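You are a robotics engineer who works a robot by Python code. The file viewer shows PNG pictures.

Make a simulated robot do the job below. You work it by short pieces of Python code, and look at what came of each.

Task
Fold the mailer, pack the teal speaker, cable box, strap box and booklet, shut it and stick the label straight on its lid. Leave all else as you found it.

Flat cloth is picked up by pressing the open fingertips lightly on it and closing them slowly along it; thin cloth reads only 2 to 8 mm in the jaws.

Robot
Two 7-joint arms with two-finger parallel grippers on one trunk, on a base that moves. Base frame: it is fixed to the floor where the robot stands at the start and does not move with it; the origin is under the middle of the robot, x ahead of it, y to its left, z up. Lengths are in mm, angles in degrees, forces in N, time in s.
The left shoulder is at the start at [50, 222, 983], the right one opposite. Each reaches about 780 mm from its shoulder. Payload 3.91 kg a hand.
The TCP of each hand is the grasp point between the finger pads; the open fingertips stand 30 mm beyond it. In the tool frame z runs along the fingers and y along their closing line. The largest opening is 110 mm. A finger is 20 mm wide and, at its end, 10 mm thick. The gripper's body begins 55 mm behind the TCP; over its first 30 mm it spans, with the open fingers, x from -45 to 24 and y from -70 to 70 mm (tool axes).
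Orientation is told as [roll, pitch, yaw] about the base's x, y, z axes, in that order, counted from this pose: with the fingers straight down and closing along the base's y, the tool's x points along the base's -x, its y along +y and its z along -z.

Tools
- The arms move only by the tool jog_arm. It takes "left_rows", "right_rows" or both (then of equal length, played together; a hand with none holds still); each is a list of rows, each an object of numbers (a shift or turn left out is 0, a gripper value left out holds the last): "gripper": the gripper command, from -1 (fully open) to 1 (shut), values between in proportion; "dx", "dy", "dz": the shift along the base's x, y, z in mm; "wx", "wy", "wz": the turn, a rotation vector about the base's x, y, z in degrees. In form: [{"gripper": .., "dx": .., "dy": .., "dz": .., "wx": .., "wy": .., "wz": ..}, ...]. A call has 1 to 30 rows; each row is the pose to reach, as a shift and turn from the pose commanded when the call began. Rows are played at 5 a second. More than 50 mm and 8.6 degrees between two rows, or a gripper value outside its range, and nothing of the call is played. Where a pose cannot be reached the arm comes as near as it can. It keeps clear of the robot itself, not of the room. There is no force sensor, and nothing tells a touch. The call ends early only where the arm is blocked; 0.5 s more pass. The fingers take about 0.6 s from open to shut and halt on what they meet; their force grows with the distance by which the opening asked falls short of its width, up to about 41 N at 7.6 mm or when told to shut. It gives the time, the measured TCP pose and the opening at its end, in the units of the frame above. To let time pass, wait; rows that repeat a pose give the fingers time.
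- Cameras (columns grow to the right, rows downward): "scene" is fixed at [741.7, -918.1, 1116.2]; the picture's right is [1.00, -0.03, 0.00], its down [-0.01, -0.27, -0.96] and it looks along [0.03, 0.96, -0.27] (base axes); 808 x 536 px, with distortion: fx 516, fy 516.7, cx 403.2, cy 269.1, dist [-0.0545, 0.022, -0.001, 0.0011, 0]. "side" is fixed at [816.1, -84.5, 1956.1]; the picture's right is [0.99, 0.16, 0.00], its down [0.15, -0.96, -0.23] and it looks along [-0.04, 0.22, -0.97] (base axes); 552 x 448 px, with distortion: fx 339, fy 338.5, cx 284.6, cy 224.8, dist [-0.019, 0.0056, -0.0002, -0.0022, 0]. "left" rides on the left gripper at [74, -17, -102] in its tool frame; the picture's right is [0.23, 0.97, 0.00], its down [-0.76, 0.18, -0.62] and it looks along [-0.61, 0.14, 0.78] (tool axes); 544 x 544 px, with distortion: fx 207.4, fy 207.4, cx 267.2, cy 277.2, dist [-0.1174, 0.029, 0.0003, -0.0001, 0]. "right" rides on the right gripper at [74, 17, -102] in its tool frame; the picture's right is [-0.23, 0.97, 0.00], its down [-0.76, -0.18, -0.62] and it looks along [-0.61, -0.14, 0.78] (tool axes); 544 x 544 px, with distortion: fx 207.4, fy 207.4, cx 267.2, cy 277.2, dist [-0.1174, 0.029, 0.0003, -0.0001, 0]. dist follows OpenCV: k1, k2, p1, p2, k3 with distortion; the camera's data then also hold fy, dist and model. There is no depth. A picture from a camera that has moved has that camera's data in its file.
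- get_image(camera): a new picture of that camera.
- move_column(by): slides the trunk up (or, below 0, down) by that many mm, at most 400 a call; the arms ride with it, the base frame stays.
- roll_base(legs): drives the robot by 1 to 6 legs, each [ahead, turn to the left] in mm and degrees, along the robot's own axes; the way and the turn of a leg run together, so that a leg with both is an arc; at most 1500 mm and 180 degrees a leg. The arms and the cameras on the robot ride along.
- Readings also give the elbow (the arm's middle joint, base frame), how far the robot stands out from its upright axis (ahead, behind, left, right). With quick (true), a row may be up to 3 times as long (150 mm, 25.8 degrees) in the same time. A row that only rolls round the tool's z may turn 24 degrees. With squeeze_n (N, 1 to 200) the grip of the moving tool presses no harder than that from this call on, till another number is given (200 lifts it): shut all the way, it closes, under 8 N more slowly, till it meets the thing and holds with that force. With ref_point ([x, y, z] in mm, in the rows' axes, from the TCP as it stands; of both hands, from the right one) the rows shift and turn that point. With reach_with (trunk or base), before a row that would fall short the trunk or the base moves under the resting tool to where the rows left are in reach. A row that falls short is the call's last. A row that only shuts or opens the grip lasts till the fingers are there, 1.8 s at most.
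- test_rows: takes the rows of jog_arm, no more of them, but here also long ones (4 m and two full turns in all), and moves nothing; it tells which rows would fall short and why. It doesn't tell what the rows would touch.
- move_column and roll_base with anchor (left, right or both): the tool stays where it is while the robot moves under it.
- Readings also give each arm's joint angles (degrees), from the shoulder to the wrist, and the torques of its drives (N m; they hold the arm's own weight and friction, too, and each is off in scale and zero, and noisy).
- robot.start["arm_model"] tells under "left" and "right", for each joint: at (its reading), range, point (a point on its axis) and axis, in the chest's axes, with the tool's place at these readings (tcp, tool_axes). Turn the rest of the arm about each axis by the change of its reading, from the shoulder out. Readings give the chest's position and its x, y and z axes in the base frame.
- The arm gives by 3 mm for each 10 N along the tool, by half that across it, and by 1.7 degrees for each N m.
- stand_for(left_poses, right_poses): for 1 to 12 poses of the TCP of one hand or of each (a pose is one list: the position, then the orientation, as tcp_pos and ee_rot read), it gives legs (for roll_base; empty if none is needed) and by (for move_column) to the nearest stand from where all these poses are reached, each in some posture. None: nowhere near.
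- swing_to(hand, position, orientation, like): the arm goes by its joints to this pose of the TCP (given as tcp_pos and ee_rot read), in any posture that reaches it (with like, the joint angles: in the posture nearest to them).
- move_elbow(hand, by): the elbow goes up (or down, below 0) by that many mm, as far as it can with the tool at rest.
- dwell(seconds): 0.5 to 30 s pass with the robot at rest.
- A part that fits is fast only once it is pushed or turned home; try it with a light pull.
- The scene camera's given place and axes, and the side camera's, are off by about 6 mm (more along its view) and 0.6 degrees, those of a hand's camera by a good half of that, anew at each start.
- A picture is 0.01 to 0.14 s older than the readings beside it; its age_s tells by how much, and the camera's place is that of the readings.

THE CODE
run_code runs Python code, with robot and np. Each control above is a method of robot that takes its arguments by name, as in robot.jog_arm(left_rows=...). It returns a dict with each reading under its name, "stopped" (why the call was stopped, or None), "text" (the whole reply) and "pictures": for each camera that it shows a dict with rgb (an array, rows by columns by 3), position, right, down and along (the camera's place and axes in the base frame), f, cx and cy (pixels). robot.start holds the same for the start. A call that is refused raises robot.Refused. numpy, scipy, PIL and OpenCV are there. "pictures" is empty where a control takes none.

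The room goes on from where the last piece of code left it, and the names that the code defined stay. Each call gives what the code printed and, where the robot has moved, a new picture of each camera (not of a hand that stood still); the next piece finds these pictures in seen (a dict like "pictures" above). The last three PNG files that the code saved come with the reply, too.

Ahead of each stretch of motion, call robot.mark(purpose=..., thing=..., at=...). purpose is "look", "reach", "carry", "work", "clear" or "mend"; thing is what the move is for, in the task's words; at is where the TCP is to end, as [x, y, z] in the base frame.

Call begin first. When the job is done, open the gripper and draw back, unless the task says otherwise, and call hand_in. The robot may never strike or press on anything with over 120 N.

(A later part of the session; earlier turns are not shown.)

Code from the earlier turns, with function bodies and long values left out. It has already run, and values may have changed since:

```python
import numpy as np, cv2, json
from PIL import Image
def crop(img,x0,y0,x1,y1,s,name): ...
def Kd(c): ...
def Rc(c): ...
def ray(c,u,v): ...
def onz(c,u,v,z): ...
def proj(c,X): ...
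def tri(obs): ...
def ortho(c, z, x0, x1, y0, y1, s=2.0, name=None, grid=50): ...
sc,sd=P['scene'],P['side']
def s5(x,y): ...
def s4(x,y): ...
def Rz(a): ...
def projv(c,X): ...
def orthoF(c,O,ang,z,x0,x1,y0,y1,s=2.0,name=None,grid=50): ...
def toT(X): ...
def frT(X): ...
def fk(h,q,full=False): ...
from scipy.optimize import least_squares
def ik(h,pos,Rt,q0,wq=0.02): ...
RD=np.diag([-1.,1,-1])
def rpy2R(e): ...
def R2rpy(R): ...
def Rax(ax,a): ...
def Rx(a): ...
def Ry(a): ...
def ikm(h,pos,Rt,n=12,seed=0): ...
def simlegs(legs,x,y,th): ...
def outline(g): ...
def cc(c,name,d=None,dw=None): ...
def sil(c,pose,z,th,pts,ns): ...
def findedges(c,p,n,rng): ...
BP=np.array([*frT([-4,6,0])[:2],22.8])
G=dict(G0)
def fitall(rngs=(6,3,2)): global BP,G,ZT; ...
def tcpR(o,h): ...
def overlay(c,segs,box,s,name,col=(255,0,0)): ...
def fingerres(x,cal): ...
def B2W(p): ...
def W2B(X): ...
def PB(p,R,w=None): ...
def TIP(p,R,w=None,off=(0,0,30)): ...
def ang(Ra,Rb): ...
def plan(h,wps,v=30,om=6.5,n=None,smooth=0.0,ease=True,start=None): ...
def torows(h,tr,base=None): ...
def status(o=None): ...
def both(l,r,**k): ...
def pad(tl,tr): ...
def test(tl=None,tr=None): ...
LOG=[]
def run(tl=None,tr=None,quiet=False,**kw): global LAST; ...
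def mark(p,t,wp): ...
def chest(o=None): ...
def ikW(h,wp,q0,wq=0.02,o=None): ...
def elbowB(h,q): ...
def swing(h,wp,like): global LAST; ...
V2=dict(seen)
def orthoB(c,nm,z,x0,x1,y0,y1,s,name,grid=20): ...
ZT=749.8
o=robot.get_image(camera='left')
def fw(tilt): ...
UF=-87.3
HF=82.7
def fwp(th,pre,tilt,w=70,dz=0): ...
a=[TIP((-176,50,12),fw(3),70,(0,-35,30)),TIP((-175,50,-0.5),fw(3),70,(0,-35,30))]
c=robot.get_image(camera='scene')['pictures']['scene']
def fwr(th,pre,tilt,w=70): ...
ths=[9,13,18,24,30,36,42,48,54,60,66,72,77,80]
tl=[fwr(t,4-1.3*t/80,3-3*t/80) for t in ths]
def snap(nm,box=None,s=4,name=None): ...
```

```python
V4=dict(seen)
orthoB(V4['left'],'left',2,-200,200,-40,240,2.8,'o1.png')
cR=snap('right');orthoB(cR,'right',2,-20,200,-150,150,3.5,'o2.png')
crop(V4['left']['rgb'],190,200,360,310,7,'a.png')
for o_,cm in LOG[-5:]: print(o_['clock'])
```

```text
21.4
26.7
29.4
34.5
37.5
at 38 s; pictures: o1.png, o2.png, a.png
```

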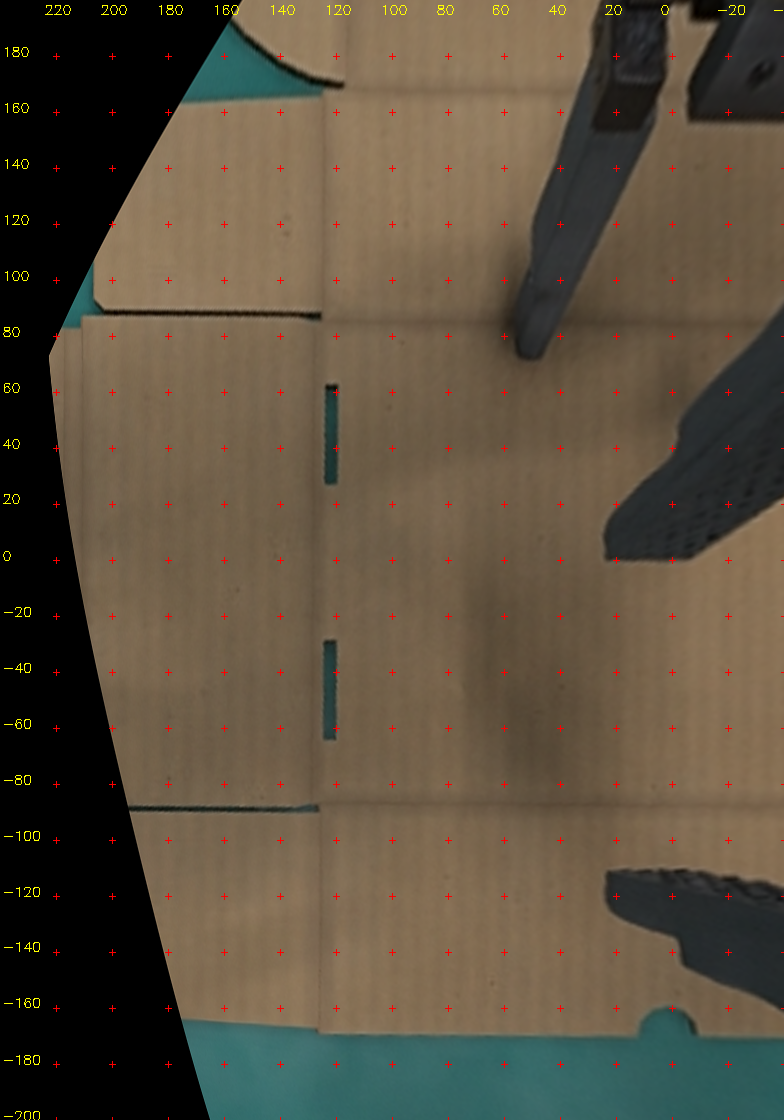

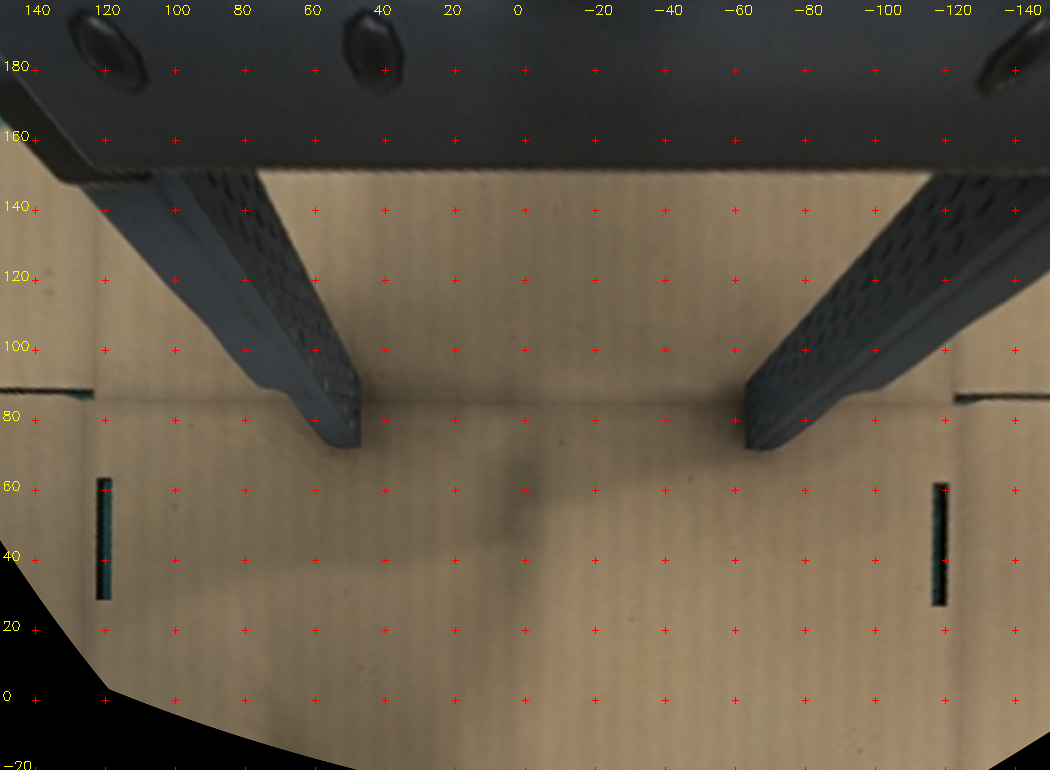

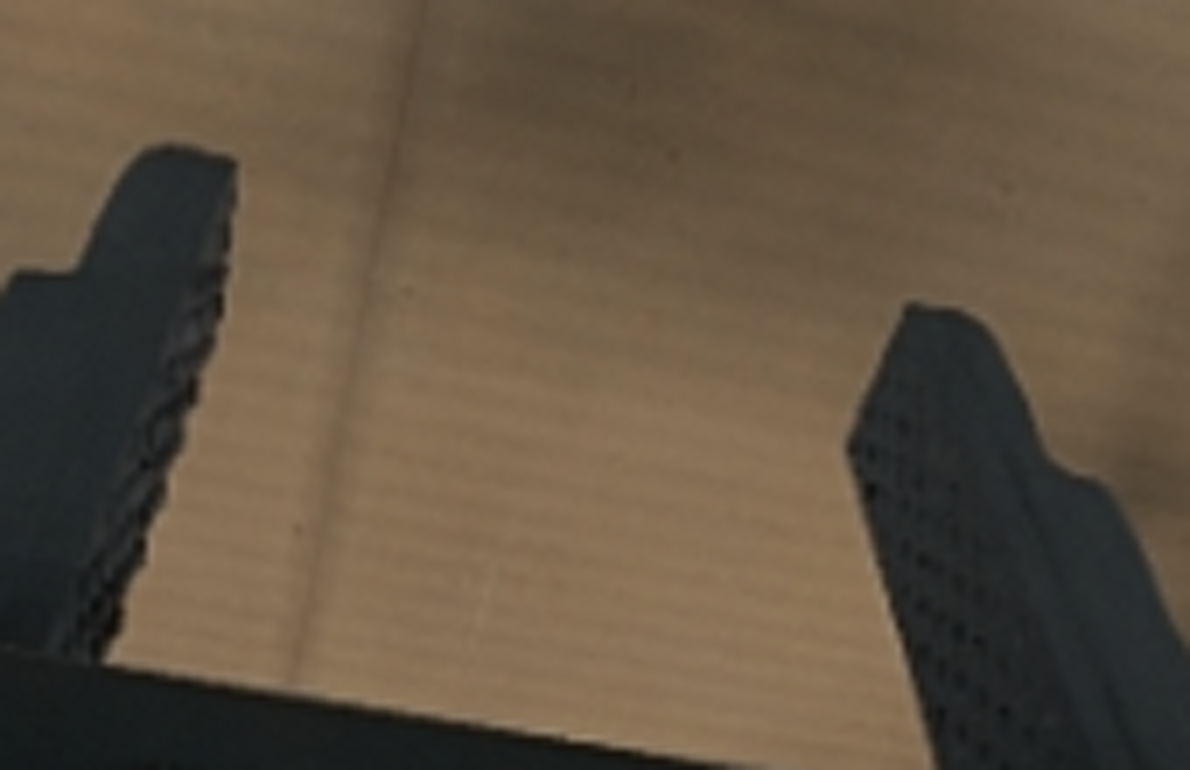

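```python
def fwq(th,pre,tilt,roll,yaw,w=70,dz=0,cx=-9,cz=30,v=41):
    r=HF-pre;t=np.radians(th)
    R=Ry(-tilt)@Rz(yaw)@Rx(-roll)@Rz(-90)@RD
    return TIP((UF-r*np.cos(t),v,r*np.sin(t)+dz),R,w,(cx,-w/2,cz))
tl=plan('left',[fwq(0,-8,3,0,3,dz=25),fwq(0,-5,3,0,3,dz=-0.3)],v=22,smooth=.5)
tl+=[fwq(0,0,3,0,3,dz=-0.4),fwq(0,3.3,3,0,3,dz=-0.3),fwq(0,3.3,3,0,3,dz=-0.3),fwq(2.5,3.3,3,2,3),fwq(5,3.3,3,9,3),fwq(7.5,3.3,3,16,2),fwq(9,3.3,4,21,0),fwq(10,3.3,5,22,-3)]
test(tl)
mark('mend','mailer front wall',tl[-1])
run(tl,None)
snap('left',(150,160,370,320),5);snap('scene',(280,180,460,310),6);
```

```text
TEST every row is in reach
L B [-133.    59.4   41.4] err [-1.2  0.7  0.1] [-0.2 -0.4  0.1] w 69.6 q [ 46  41 -84 118  53 -63 -20] T [9.18, 1.64, 5.28, 3.73, 0.23, 0.47, -0.12]
R B [82.3 -8.2 32.2] err [6.3 1.8 5.9] [-0.1 -0.4 -0.4] w 109.8 q [  70    1  -94   48 -102   73 -129] T [4.47, -2.35, 0.95, 2.15, 0.68, 0.17, -0.12]
["left joints allow a turn about the tool's z of: [200.0, -240.0]"]
at 41 s; pictures: scene, left, side, left_z.png, scene_z.png
```

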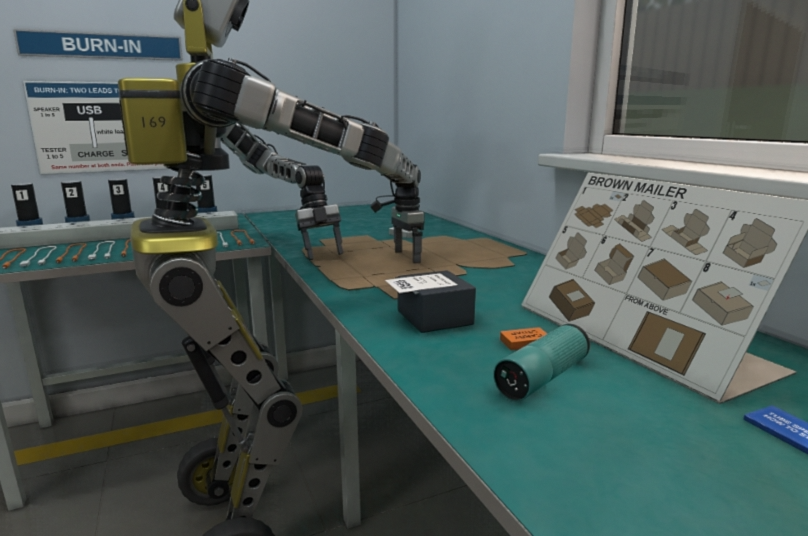

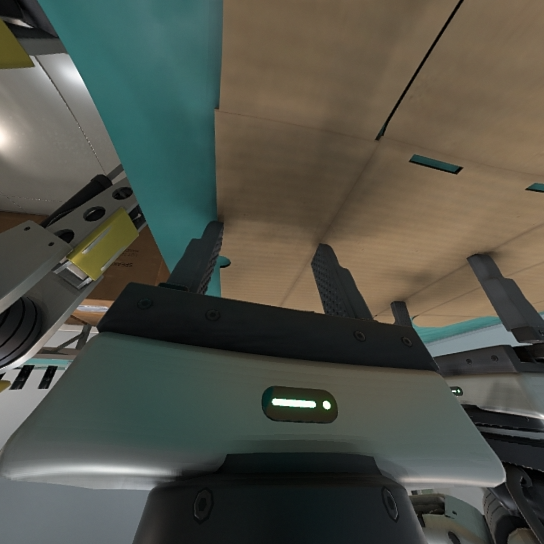

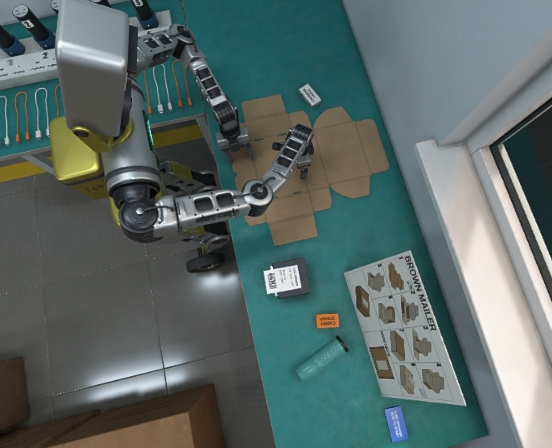

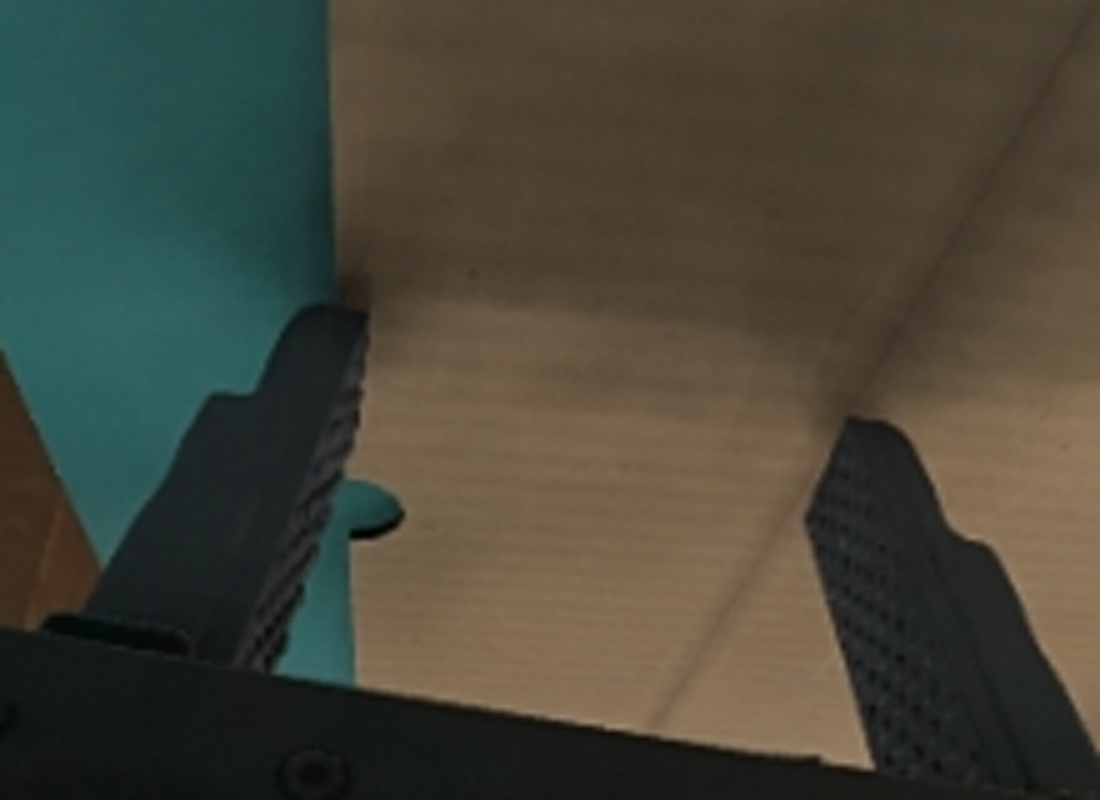

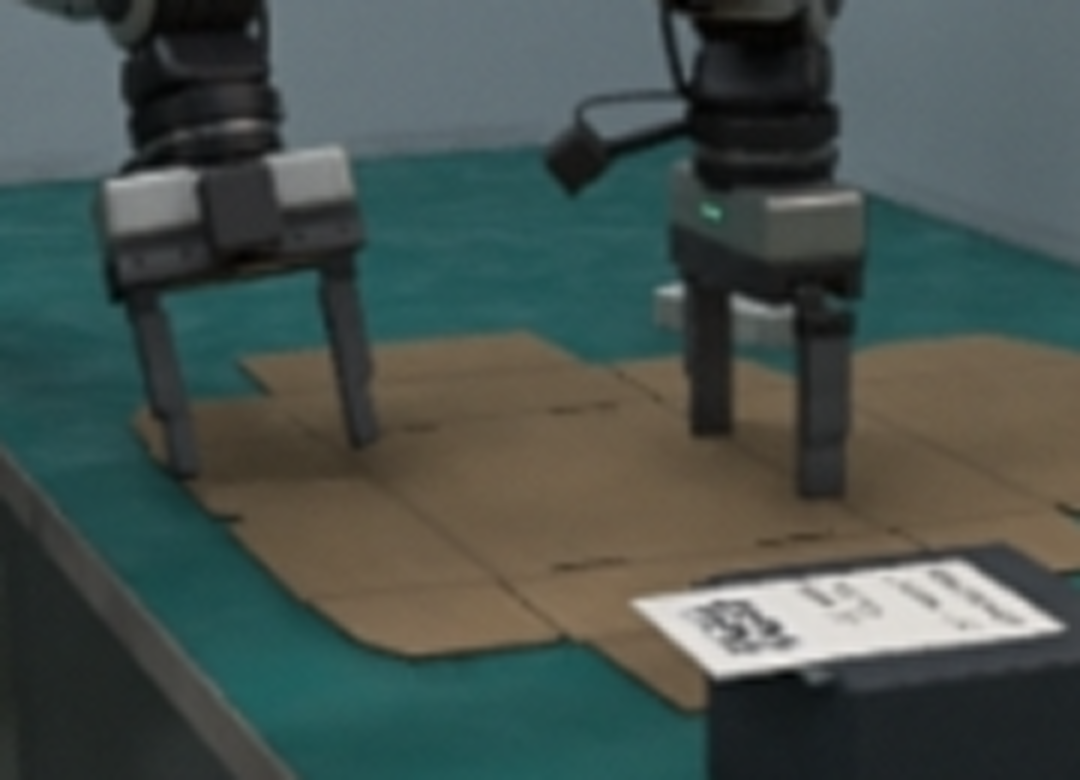

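```python
V5=dict(seen)
a=V4['scene']['rgb'][230:300,295:395];b=V5['scene']['rgb'][230:300,295:395];c0=sc['rgb'][230:300,295:395]
Image.fromarray(cv2.resize(np.concatenate([c0,a,b],0),None,fx=6,fy=6,interpolation=cv2.INTER_CUBIC)).save('a.png')
orthoB(V5['left'],'left',0.7,-200,-40,-60,160,5,'o1.png',10)
def edgev(im,x,y0,y1):
    d=im[y0:y1,x-1:x+2].astype(float).mean(1);d=d[:,0]-d[:,1];m=(d[:2].mean()+d[-2:].mean())/2
    j=np.where((d[:-1]>m)&(d[1:]<=m))[0][0];return round(y0+j+(d[j]-m)/(d[j]-d[j+1]),2)
for im in (sc,V2['scene'],V4['scene'],V5['scene']): print([edgev(im['rgb'],x,y-5,y+6) for x,y in((312,261),(325,274),(335,283),(352,290),(368,287))])
```

```text
[np.float64(263.4), np.float64(276.17), np.float64(284.08), np.float64(290.07), np.float64(287.9)]
[np.float64(263.39), np.float64(276.12), np.float64(284.24), np.float64(290.02), np.float64(287.93)]
[np.float64(263.18), np.float64(276.11), np.float64(284.26), np.float64(289.64), np.float64(287.69)]
[np.float64(263.43), np.float64(275.62), np.float64(283.96), np.float64(289.36), np.float64(287.51)]
at 41 s; pictures: a.png, o1.png
```

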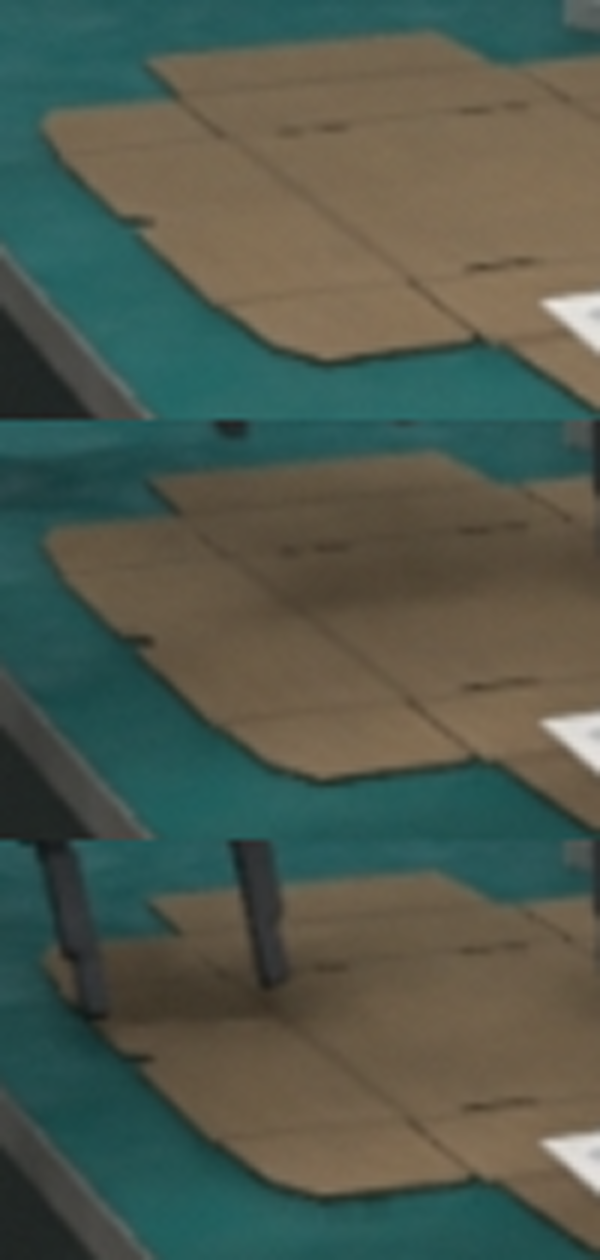

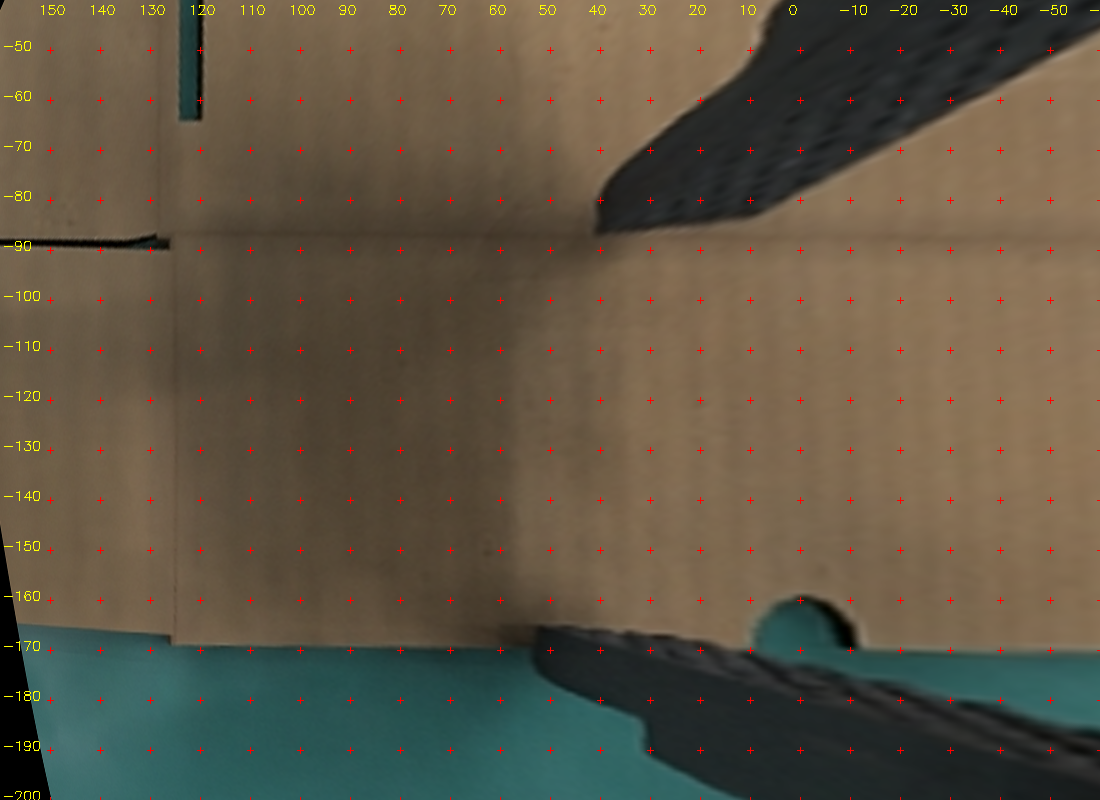

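```python
# table edge in B
c=cc(V2['left'],'left')
for px in((174,50),(175,120),(176,200)): print(W2B(onz(c,*px,ZT-1)).round(1))
def lw(u,v,z,tilt,w=50,roll=0,yaw=0,cz=30):
    R=Ry(-tilt)@Rz(yaw)@Rx(-roll)@Rz(-90)@RD
    return TIP((u,v,z),R,w,(0,-w/2,cz))
PULL=74
l=[lw(-185,52,20,6,60,12),lw(-170-PULL-10,55,12,10)]
r=[TIP((80,-9,-0.5),RD,110),TIP((78-PULL,-9,-0.5),RD,110)]
tl,tr=both(l,r,v=14)
ext=plan('left',[lw(-170-PULL-3,55,-25,10),lw(-170-PULL+12,55,5,10),lw(-200,55,45,15)],start=tl[-1])
test(tl+ext,tr)
```

```text
[-223.4  169.    -1. ]
[-223.1  116.8   -1. ]
[-222.    32.8   -1. ]
TEST every row is in reach
at 41 s; pictures: scene, side
```

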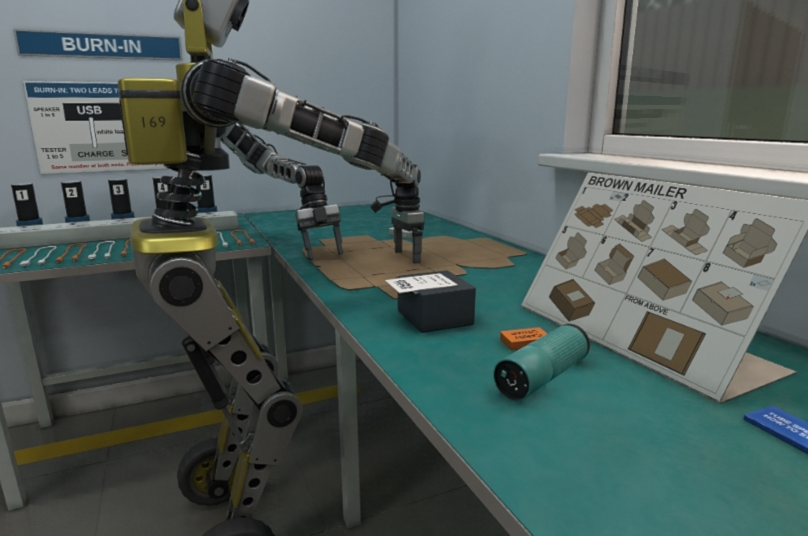

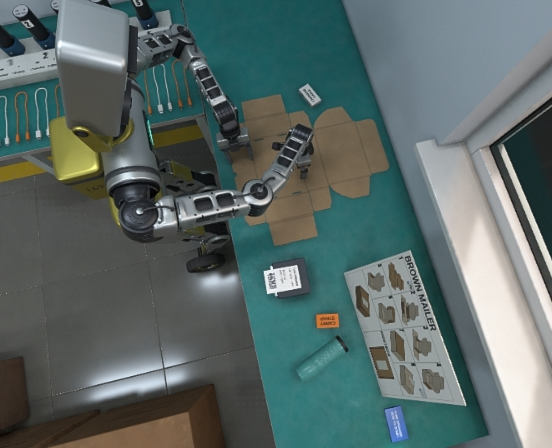

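```python
mark('mend','mailer slid to the table edge',tr[-1])
run(tl,tr)
cl=snap('left');cr=snap('right')
orthoB(cl,'left',0.7,-280,40,-40,240,3,'o1.png')
orthoB(cr,'right',0.7,-100,120,-150,150,3.5,'o2.png')
```

```text
L B [-234.8   54.2   45.8] err [-0.3 -0.8 -0.1] [-0.2 -0.3 -0.1] w 50.6 q [ 42  27 -97 131  29 -98  10] T [7.6, -0.64, 3.96, 3.65, 0.09, -0.07, -0.09]
R B [ 8.  -9.7 33.5] err [ 4.  -0.7  4. ] [-0.  -0.4 -0.1] w 110.0 q [  69   11  -98   74 -108   73 -111] T [5.06, -1.46, 1.77, 3.46, 1.02, 0.3, 0.03]
["left joints allow a turn about the tool's z of: [240.0, -40.0]", "right joints allow a turn about the tool's z of: [310.0, -60.0]"]
at 43 s; pictures: scene, right, left, side, o1.png, o2.png
```

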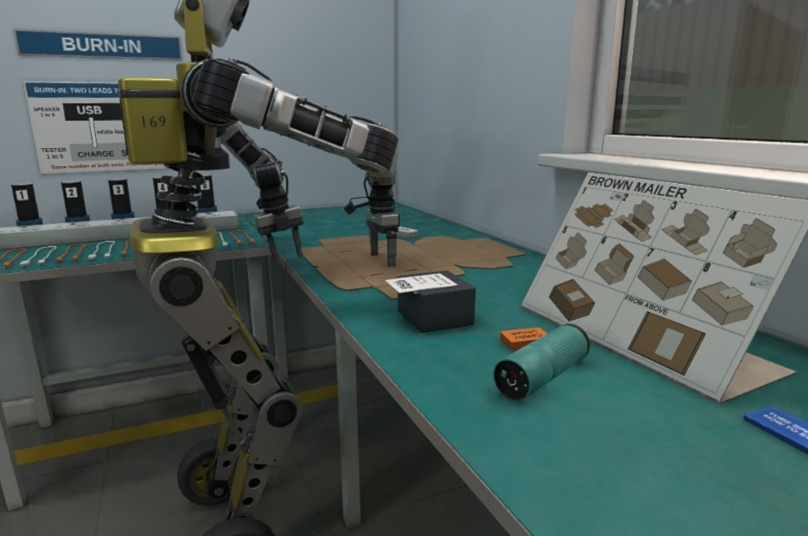

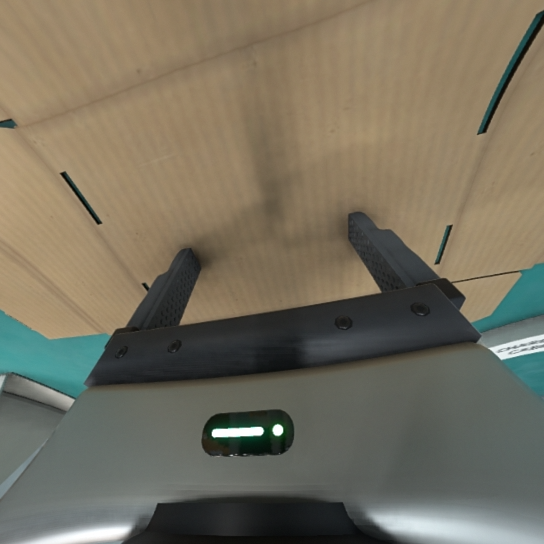

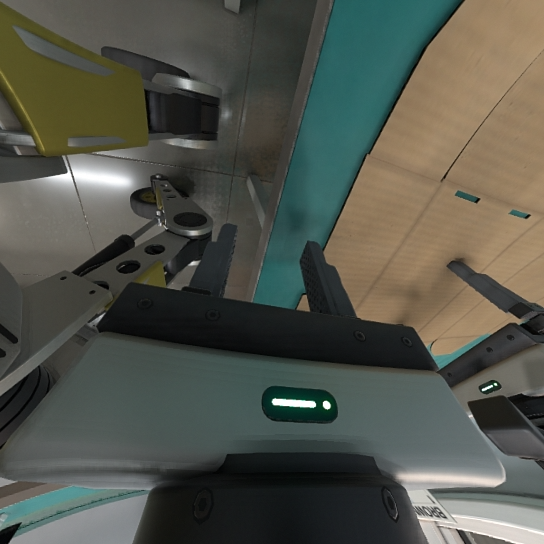

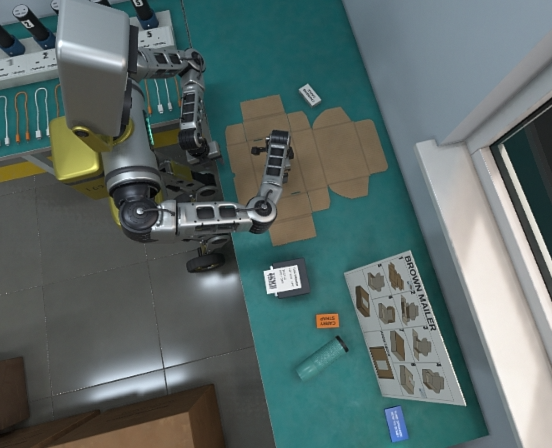

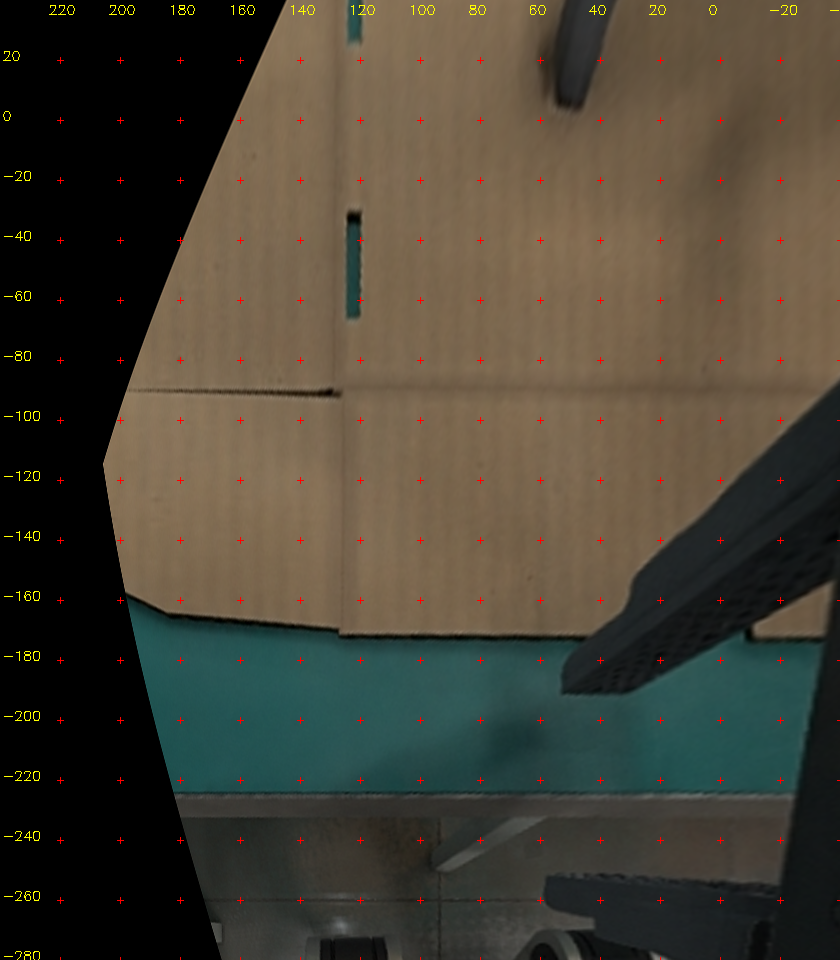

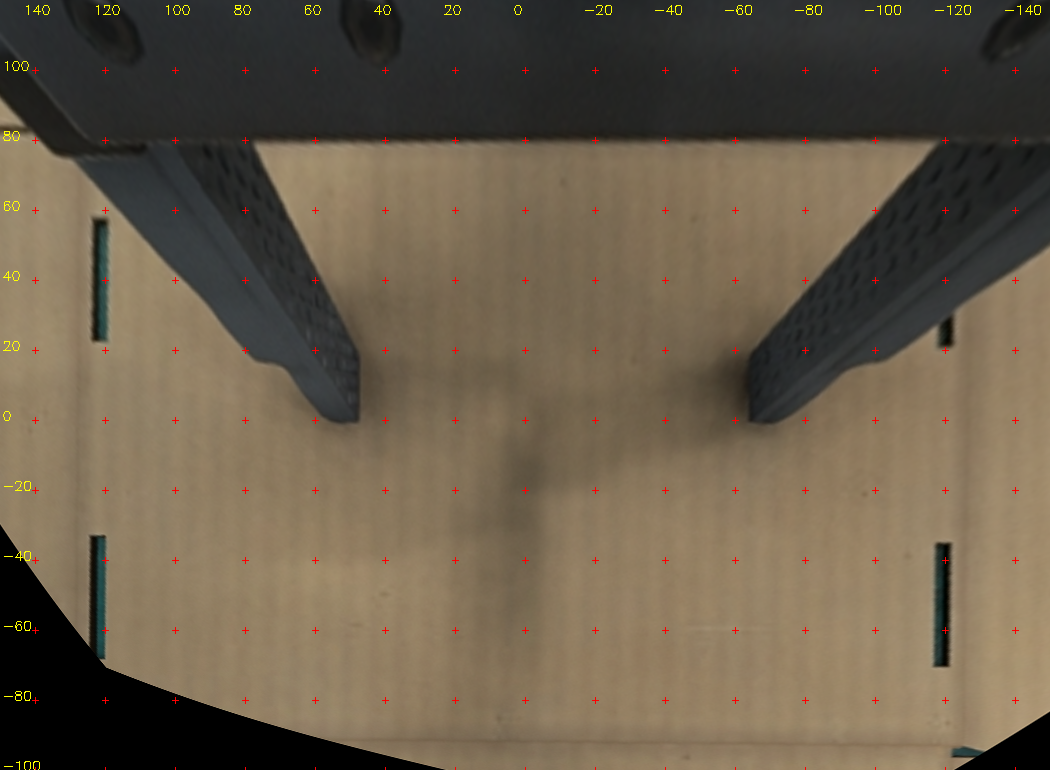

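```python
FAR=lambda w:(0,w/2,30)
RLh=Ry(4)@Rz(-90)@RD
RRh=Ry(-5)@RD
l=[TIP((-150,110,45),Rz(-90)@RD,50),TIP((70,250,30),RLh,50,FAR(50)),TIP((89,255,10),RLh,50,FAR(50))]
r=[TIP((6,-10,20),RD,110),TIP((80,-235,30),RRh,20,(10,0,30)),TIP((89,-255,10),RRh,0,(10,0,30))]
tl,tr=both(l,r,v=35,smooth=.6)
test(tl,tr)
mark('mend','mailer slid to the table edge',tr[-1])
run(tl,tr)
cl=snap('left');cr=snap('right')
orthoB(cl,'left',0.7,-60,200,110,370,3.5,'o1.png')
orthoB(cr,'right',0.7,-60,200,-370,-110,3.5,'o2.png')
```

```text
TEST every row is in reach
L B [ 65.8 253.4  39.7] err [-0.3 -1.6 -2. ] [-0.2  0.2 -0.1] w 50.6 q [ 61  34 -76  64  71 -81 -62] T [15.13, 1.53, 5.5, 1.8, 0.16, 0.05, -0.05]
R B [  98.2 -253.6   40. ] err [ 1.9  1.4 -0.8] [ 0.1  0.2 -0. ] w 0.0 q [  71   38  -95   69 -102   65 -144] T [9.17, 1.51, 3.71, 1.07, -0.1, -0.15, -0.09]
["left joints allow a turn about the tool's z of: [110.0, -240.0]", "right joints allow a turn about the tool's z of: [320.0, -20.0]"]
at 46 s; pictures: scene, right, left, side, o1.png, o2.png
```

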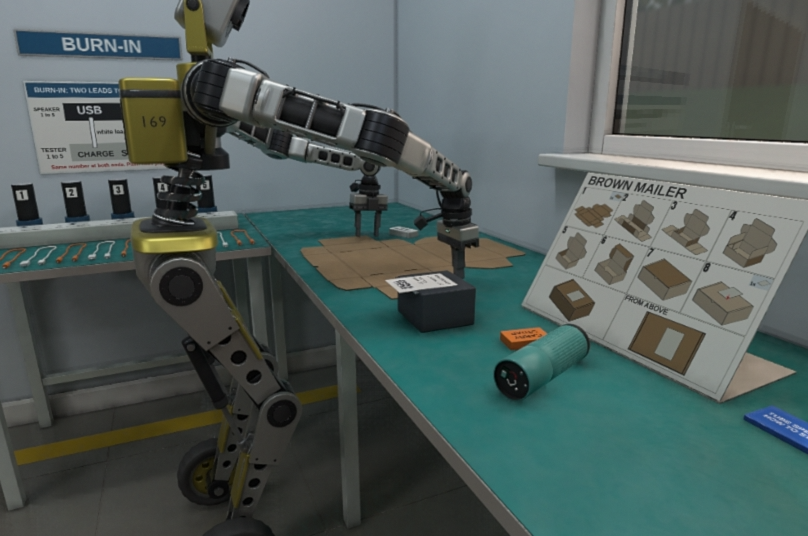

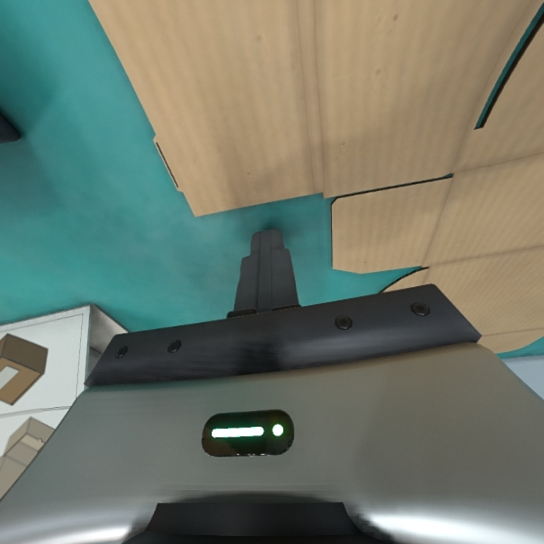

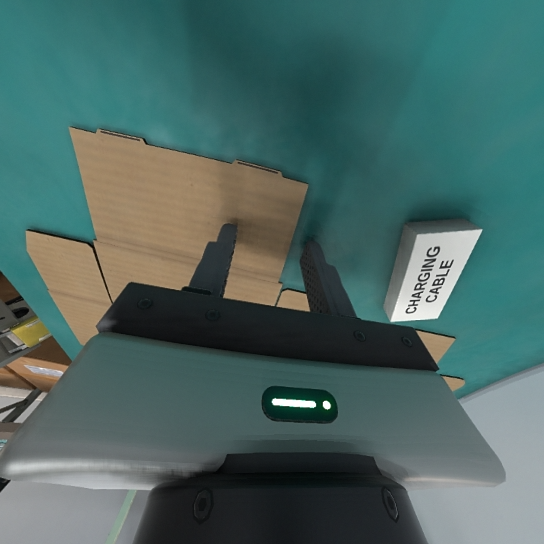

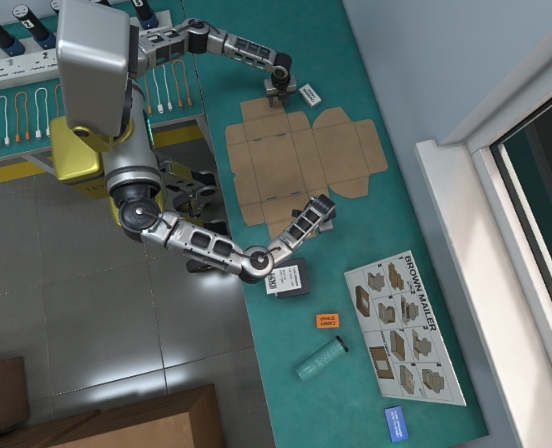

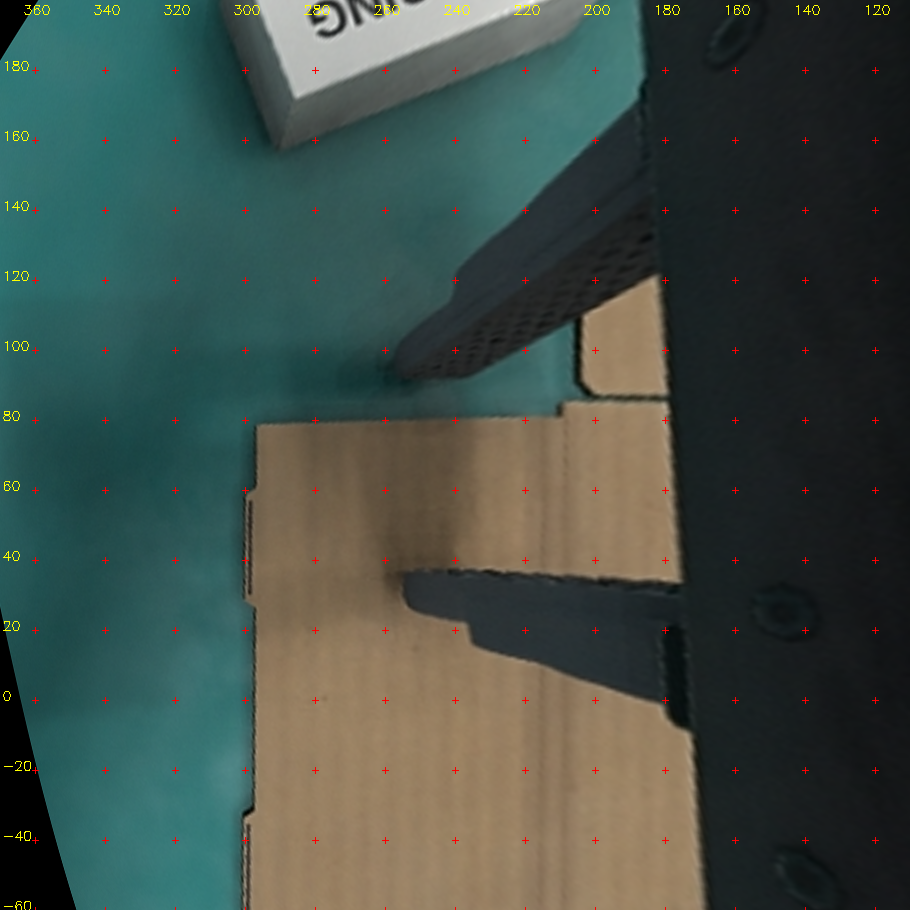

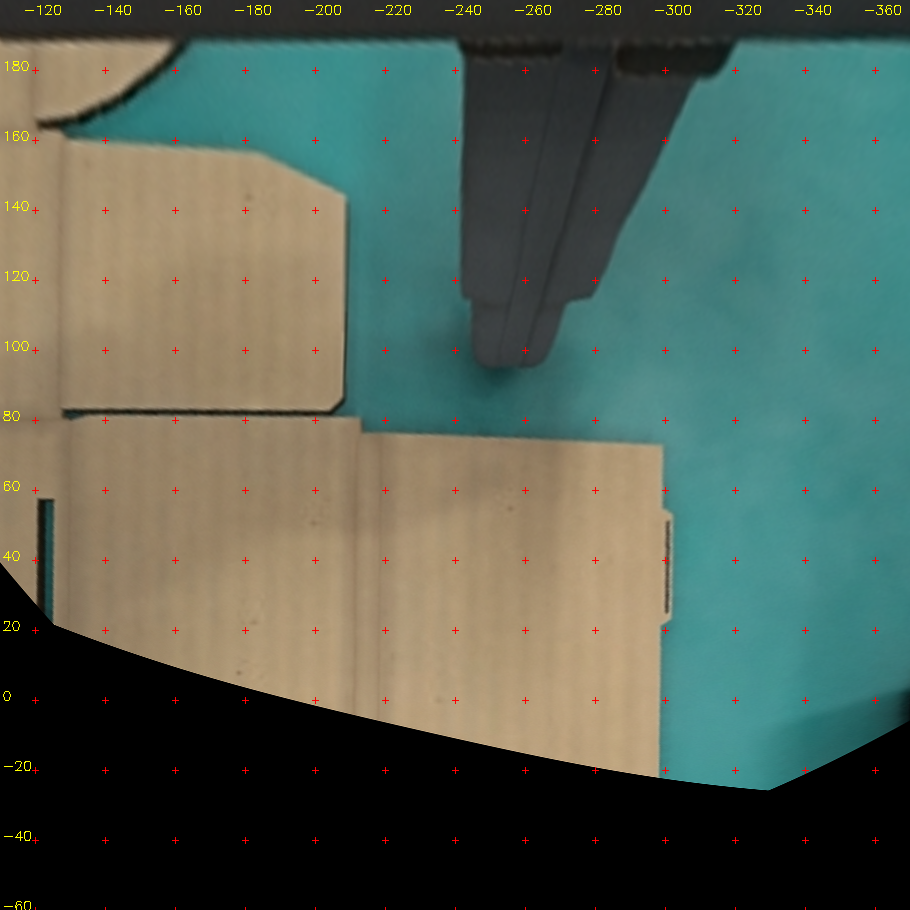

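```python
l=[TIP((88,256,-0.3),RLh,50,FAR(50)),TIP((80,256,-0.3),RLh,50,FAR(50)),TIP((5,256,-0.6),RLh,50,FAR(50))]
r=[TIP((86,-255,-0.6),RRh,0,(10,0,30)),TIP((78,-255,-0.6),RRh,0,(10,0,30)),TIP((4,-255,-0.8),RRh,0,(10,0,30))]
tl=[l[0],l[0]]+plan('left',l[1:],v=14,n=8,start=l[0]);tr=[r[0],r[0]]+plan('right',r[1:],v=14,n=8,start=r[0])
mark('work','mailer slid to the table edge',tr[-1])
run(tl,tr)
```

```text
L B [-16.3 256.6  32.3] err [1.6 0.6 1.2] [-0.2 -0.7 -0. ] w 51.0 q [ 55  47 -78  90  69 -79 -50] T [8.71, 2.54, 3.57, 1.6, 1.11, -0.86, -0.11]
R B [  13.  -254.1   30.4] err [1.6 0.9 0.4] [-0.2 -0.1 -0.2] w 0.0 q [  68   50  -98   93 -111   63 -129] T [6.1, 2.83, 2.79, 2.05, 0.45, 0.45, -0.09]
["left joints allow a turn about the tool's z of: [120.0, -280.0]", "right joints allow a turn about the tool's z of: [310.0, -40.0]"]
at 49 s; pictures: scene, right, left, side
```

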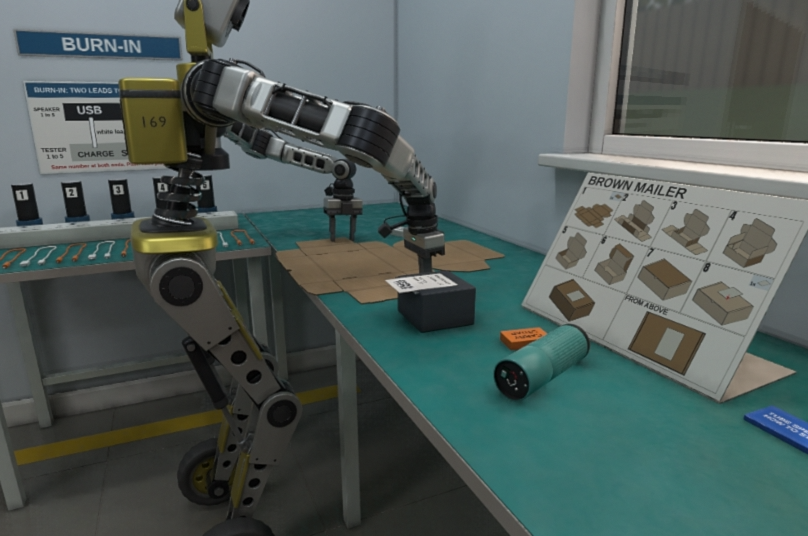

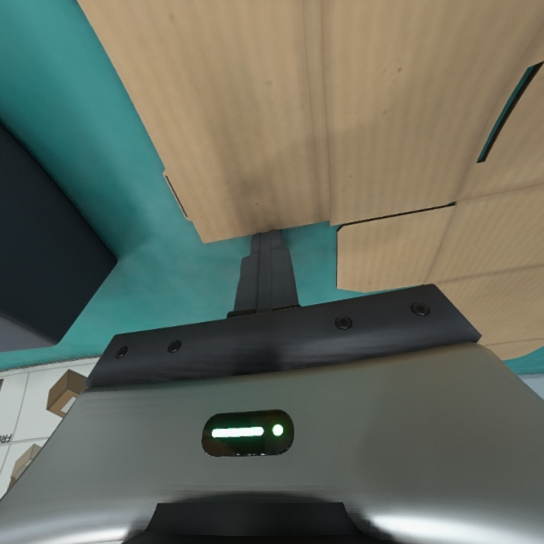

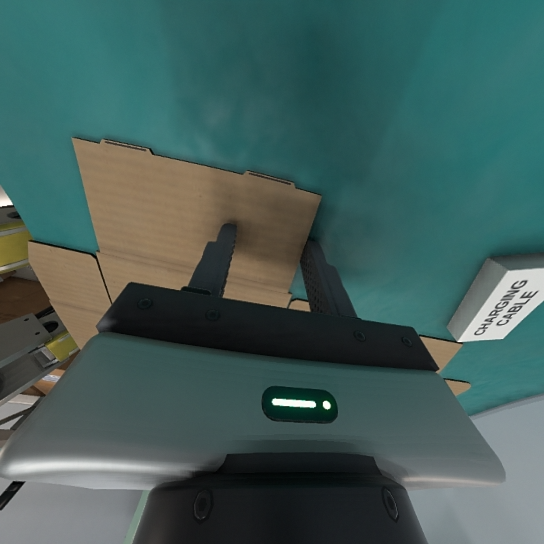

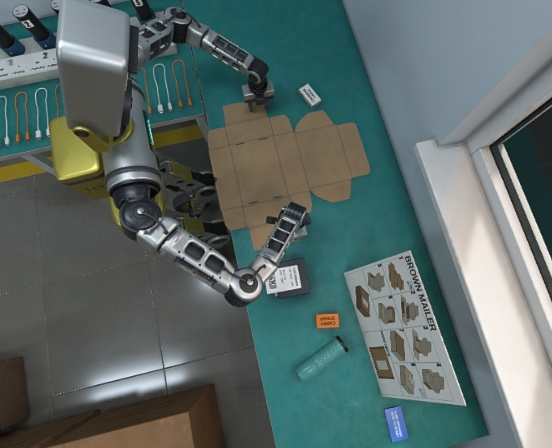

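```python
TP=BP.copy()
def W2T(X): return Rz(-TP[2])@(np.array(X,float)-[TP[0],TP[1],ZT])
def T2W(p): return Rz(TP[2])@np.array(p,float)+[TP[0],TP[1],ZT]
ZV=749.0;TH=1.5
def locate(vs,guess,sel=None,rngs=(6,3,2)):
    pose=np.array(guess,float);pts,ns=outline(G)
    if sel is not None: m=sel(pts);pts=pts[m];ns=ns[m]
    cs=[cc(c,nm) for nm,c in vs]
    for rng in rngs:
        obs=[findedges(c,*sil(c,pose,ZV,TH,pts,ns),rng) for c in cs]
        def f(x):
            r=[]
            for c,o in zip(cs,obs):
                p,n=sil(c,x,ZV,TH,pts,ns);r.append(((o-p)*n).sum(1)[~np.isnan(o[:,0])])
            return np.concatenate(r)
        s=least_squares(f,pose,loss='soft_l1',f_scale=.5);pose=s.x
    print('n',[int((~np.isnan(o[:,0])).sum()) for o in obs],'rms',np.sqrt(np.mean(s.fun**2)).round(2),'T',W2T([*pose[:2],ZT])[:2].round(1),'yaw',round(pose[2]-TP[2],2))
    return pose
g=[*T2W([-76,0,0])[:2],TP[2]]
for k in seen: locate([(k,seen[k])],g)
BP=locate(list(seen.items()),g)
```

```text
n [90] rms 0.1 T [-74.2   0.2] yaw -0.26
n [23] rms 0.3 T [-73.9   1.3] yaw -0.58
n [36] rms 0.89 T [-70.3   0.5] yaw 0.2
n [121] rms 0.1 T [-74.5   0.7] yaw -0.13
n [88, 23, 39, 120] rms 0.62 T [-74.1   1.1] yaw -0.42
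at 49 s; pictures: none, as the robot has not moved
```

```python
UF=-87.;HF=82.7
def fwc(th,r,tilt,w,ov,v=50):
    t=np.radians(th);return lw(UF-r*np.cos(t),v,r*np.sin(t),tilt,w,cz=30-ov)
l=[TIP((86,256,22),RLh,50,FAR(50)),lw(-150,90,45,12,100),lw(-176,50,18,15,110),fwc(0,87,15,110,17)]
r=[TIP((84,-255,20),RRh,0,(10,0,30)),TIP((102,-110,25),RD,90),TIP((105,-45,12),RD,110),TIP((105,-45,-2.5),RD,110)]
tl,tr=both(l,r,v=32,smooth=.45)
print([W2B(p+R@[0,-w/2,30]).round() for p,R,w in tl[-5:]],[W2B(p+R@[0,w/2,30]).round() for p,R,w in tl[-5:]])
lift=[fwc(0,82,15,110,17),fwc(3,81,15,110,17),fwc(8,81,15,110,17),fwc(15,81,15,110,17),fwc(23,81,15,110,17),fwc(31,80.5,15,104,17),fwc(39,80,15,92,17),fwc(47,79,15,78,17),fwc(55,78,15,64,17),fwc(63,77,15,52,17)]
test(tl+lift,tr)
mark('reach','mailer front wall',tl[-1])
run(tl,tr)
mark('work','mailer front wall',lift[-1])
run(lift,None)
snap('scene',(250,150,460,310),5);
```

```text
[array([-143.,   96.,   43.]), array([-161.,   72.,   33.]), array([-173.,   53.,   13.]), array([-171.,   50.,   -9.]), array([-170.,   50.,  -16.])] [array([-46.,  96.,  63.]), array([-60.,  72.,  57.]), array([-66.,  53.,  41.]), array([-65.,  50.,  20.]), array([-63.,  50.,  12.])]
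TEST every row is in reach
L B [-123.8   50.3   40.2] err [ 0.5  0.3 13.4] [ 0.3  2.1 -0.7] w 108.2 q [ 43  28 -94 127  28 -96   4] T [1.44, -0.34, -2.42, -2.54, 0.08, 2.17, 0.28]
R B [106.2 -45.   33.3] err [1.2 0.  5.8] [-0.  -0.2 -0. ] w 109.9 q [  69   15  -96   72 -107   74 -118] T [6.28, -3.08, 2.03, 1.42, -0.08, -1.37, 0.0]
["left joints allow a turn about the tool's z of: [230.0, -150.0]", "right joints allow a turn about the tool's z of: [310.0, -50.0]"]
L B [-100.6   49.7   87.7] err [-0.4 -0.3 -0.2] [ 0.1 -0.2  0.3] w 51.7 q [  48   27  -89  130   34 -101    5] T [9.28, 0.06, 4.66, 3.15, -0.08, 0.09, -0.15]
R B [107.8 -44.6  33.4] err [2.8 0.4 5.9] [ 0.  -0.1  0.1] w 110.0 q [  69   15  -96   72 -107   74 -118] T [6.01, -2.26, 2.12, 1.59, 0.08, -1.01, 0.01]
["left joints allow a turn about the tool's z of: [240.0, -170.0]"]
at 55 s; pictures: scene, right, left, side, scene_z.png
```

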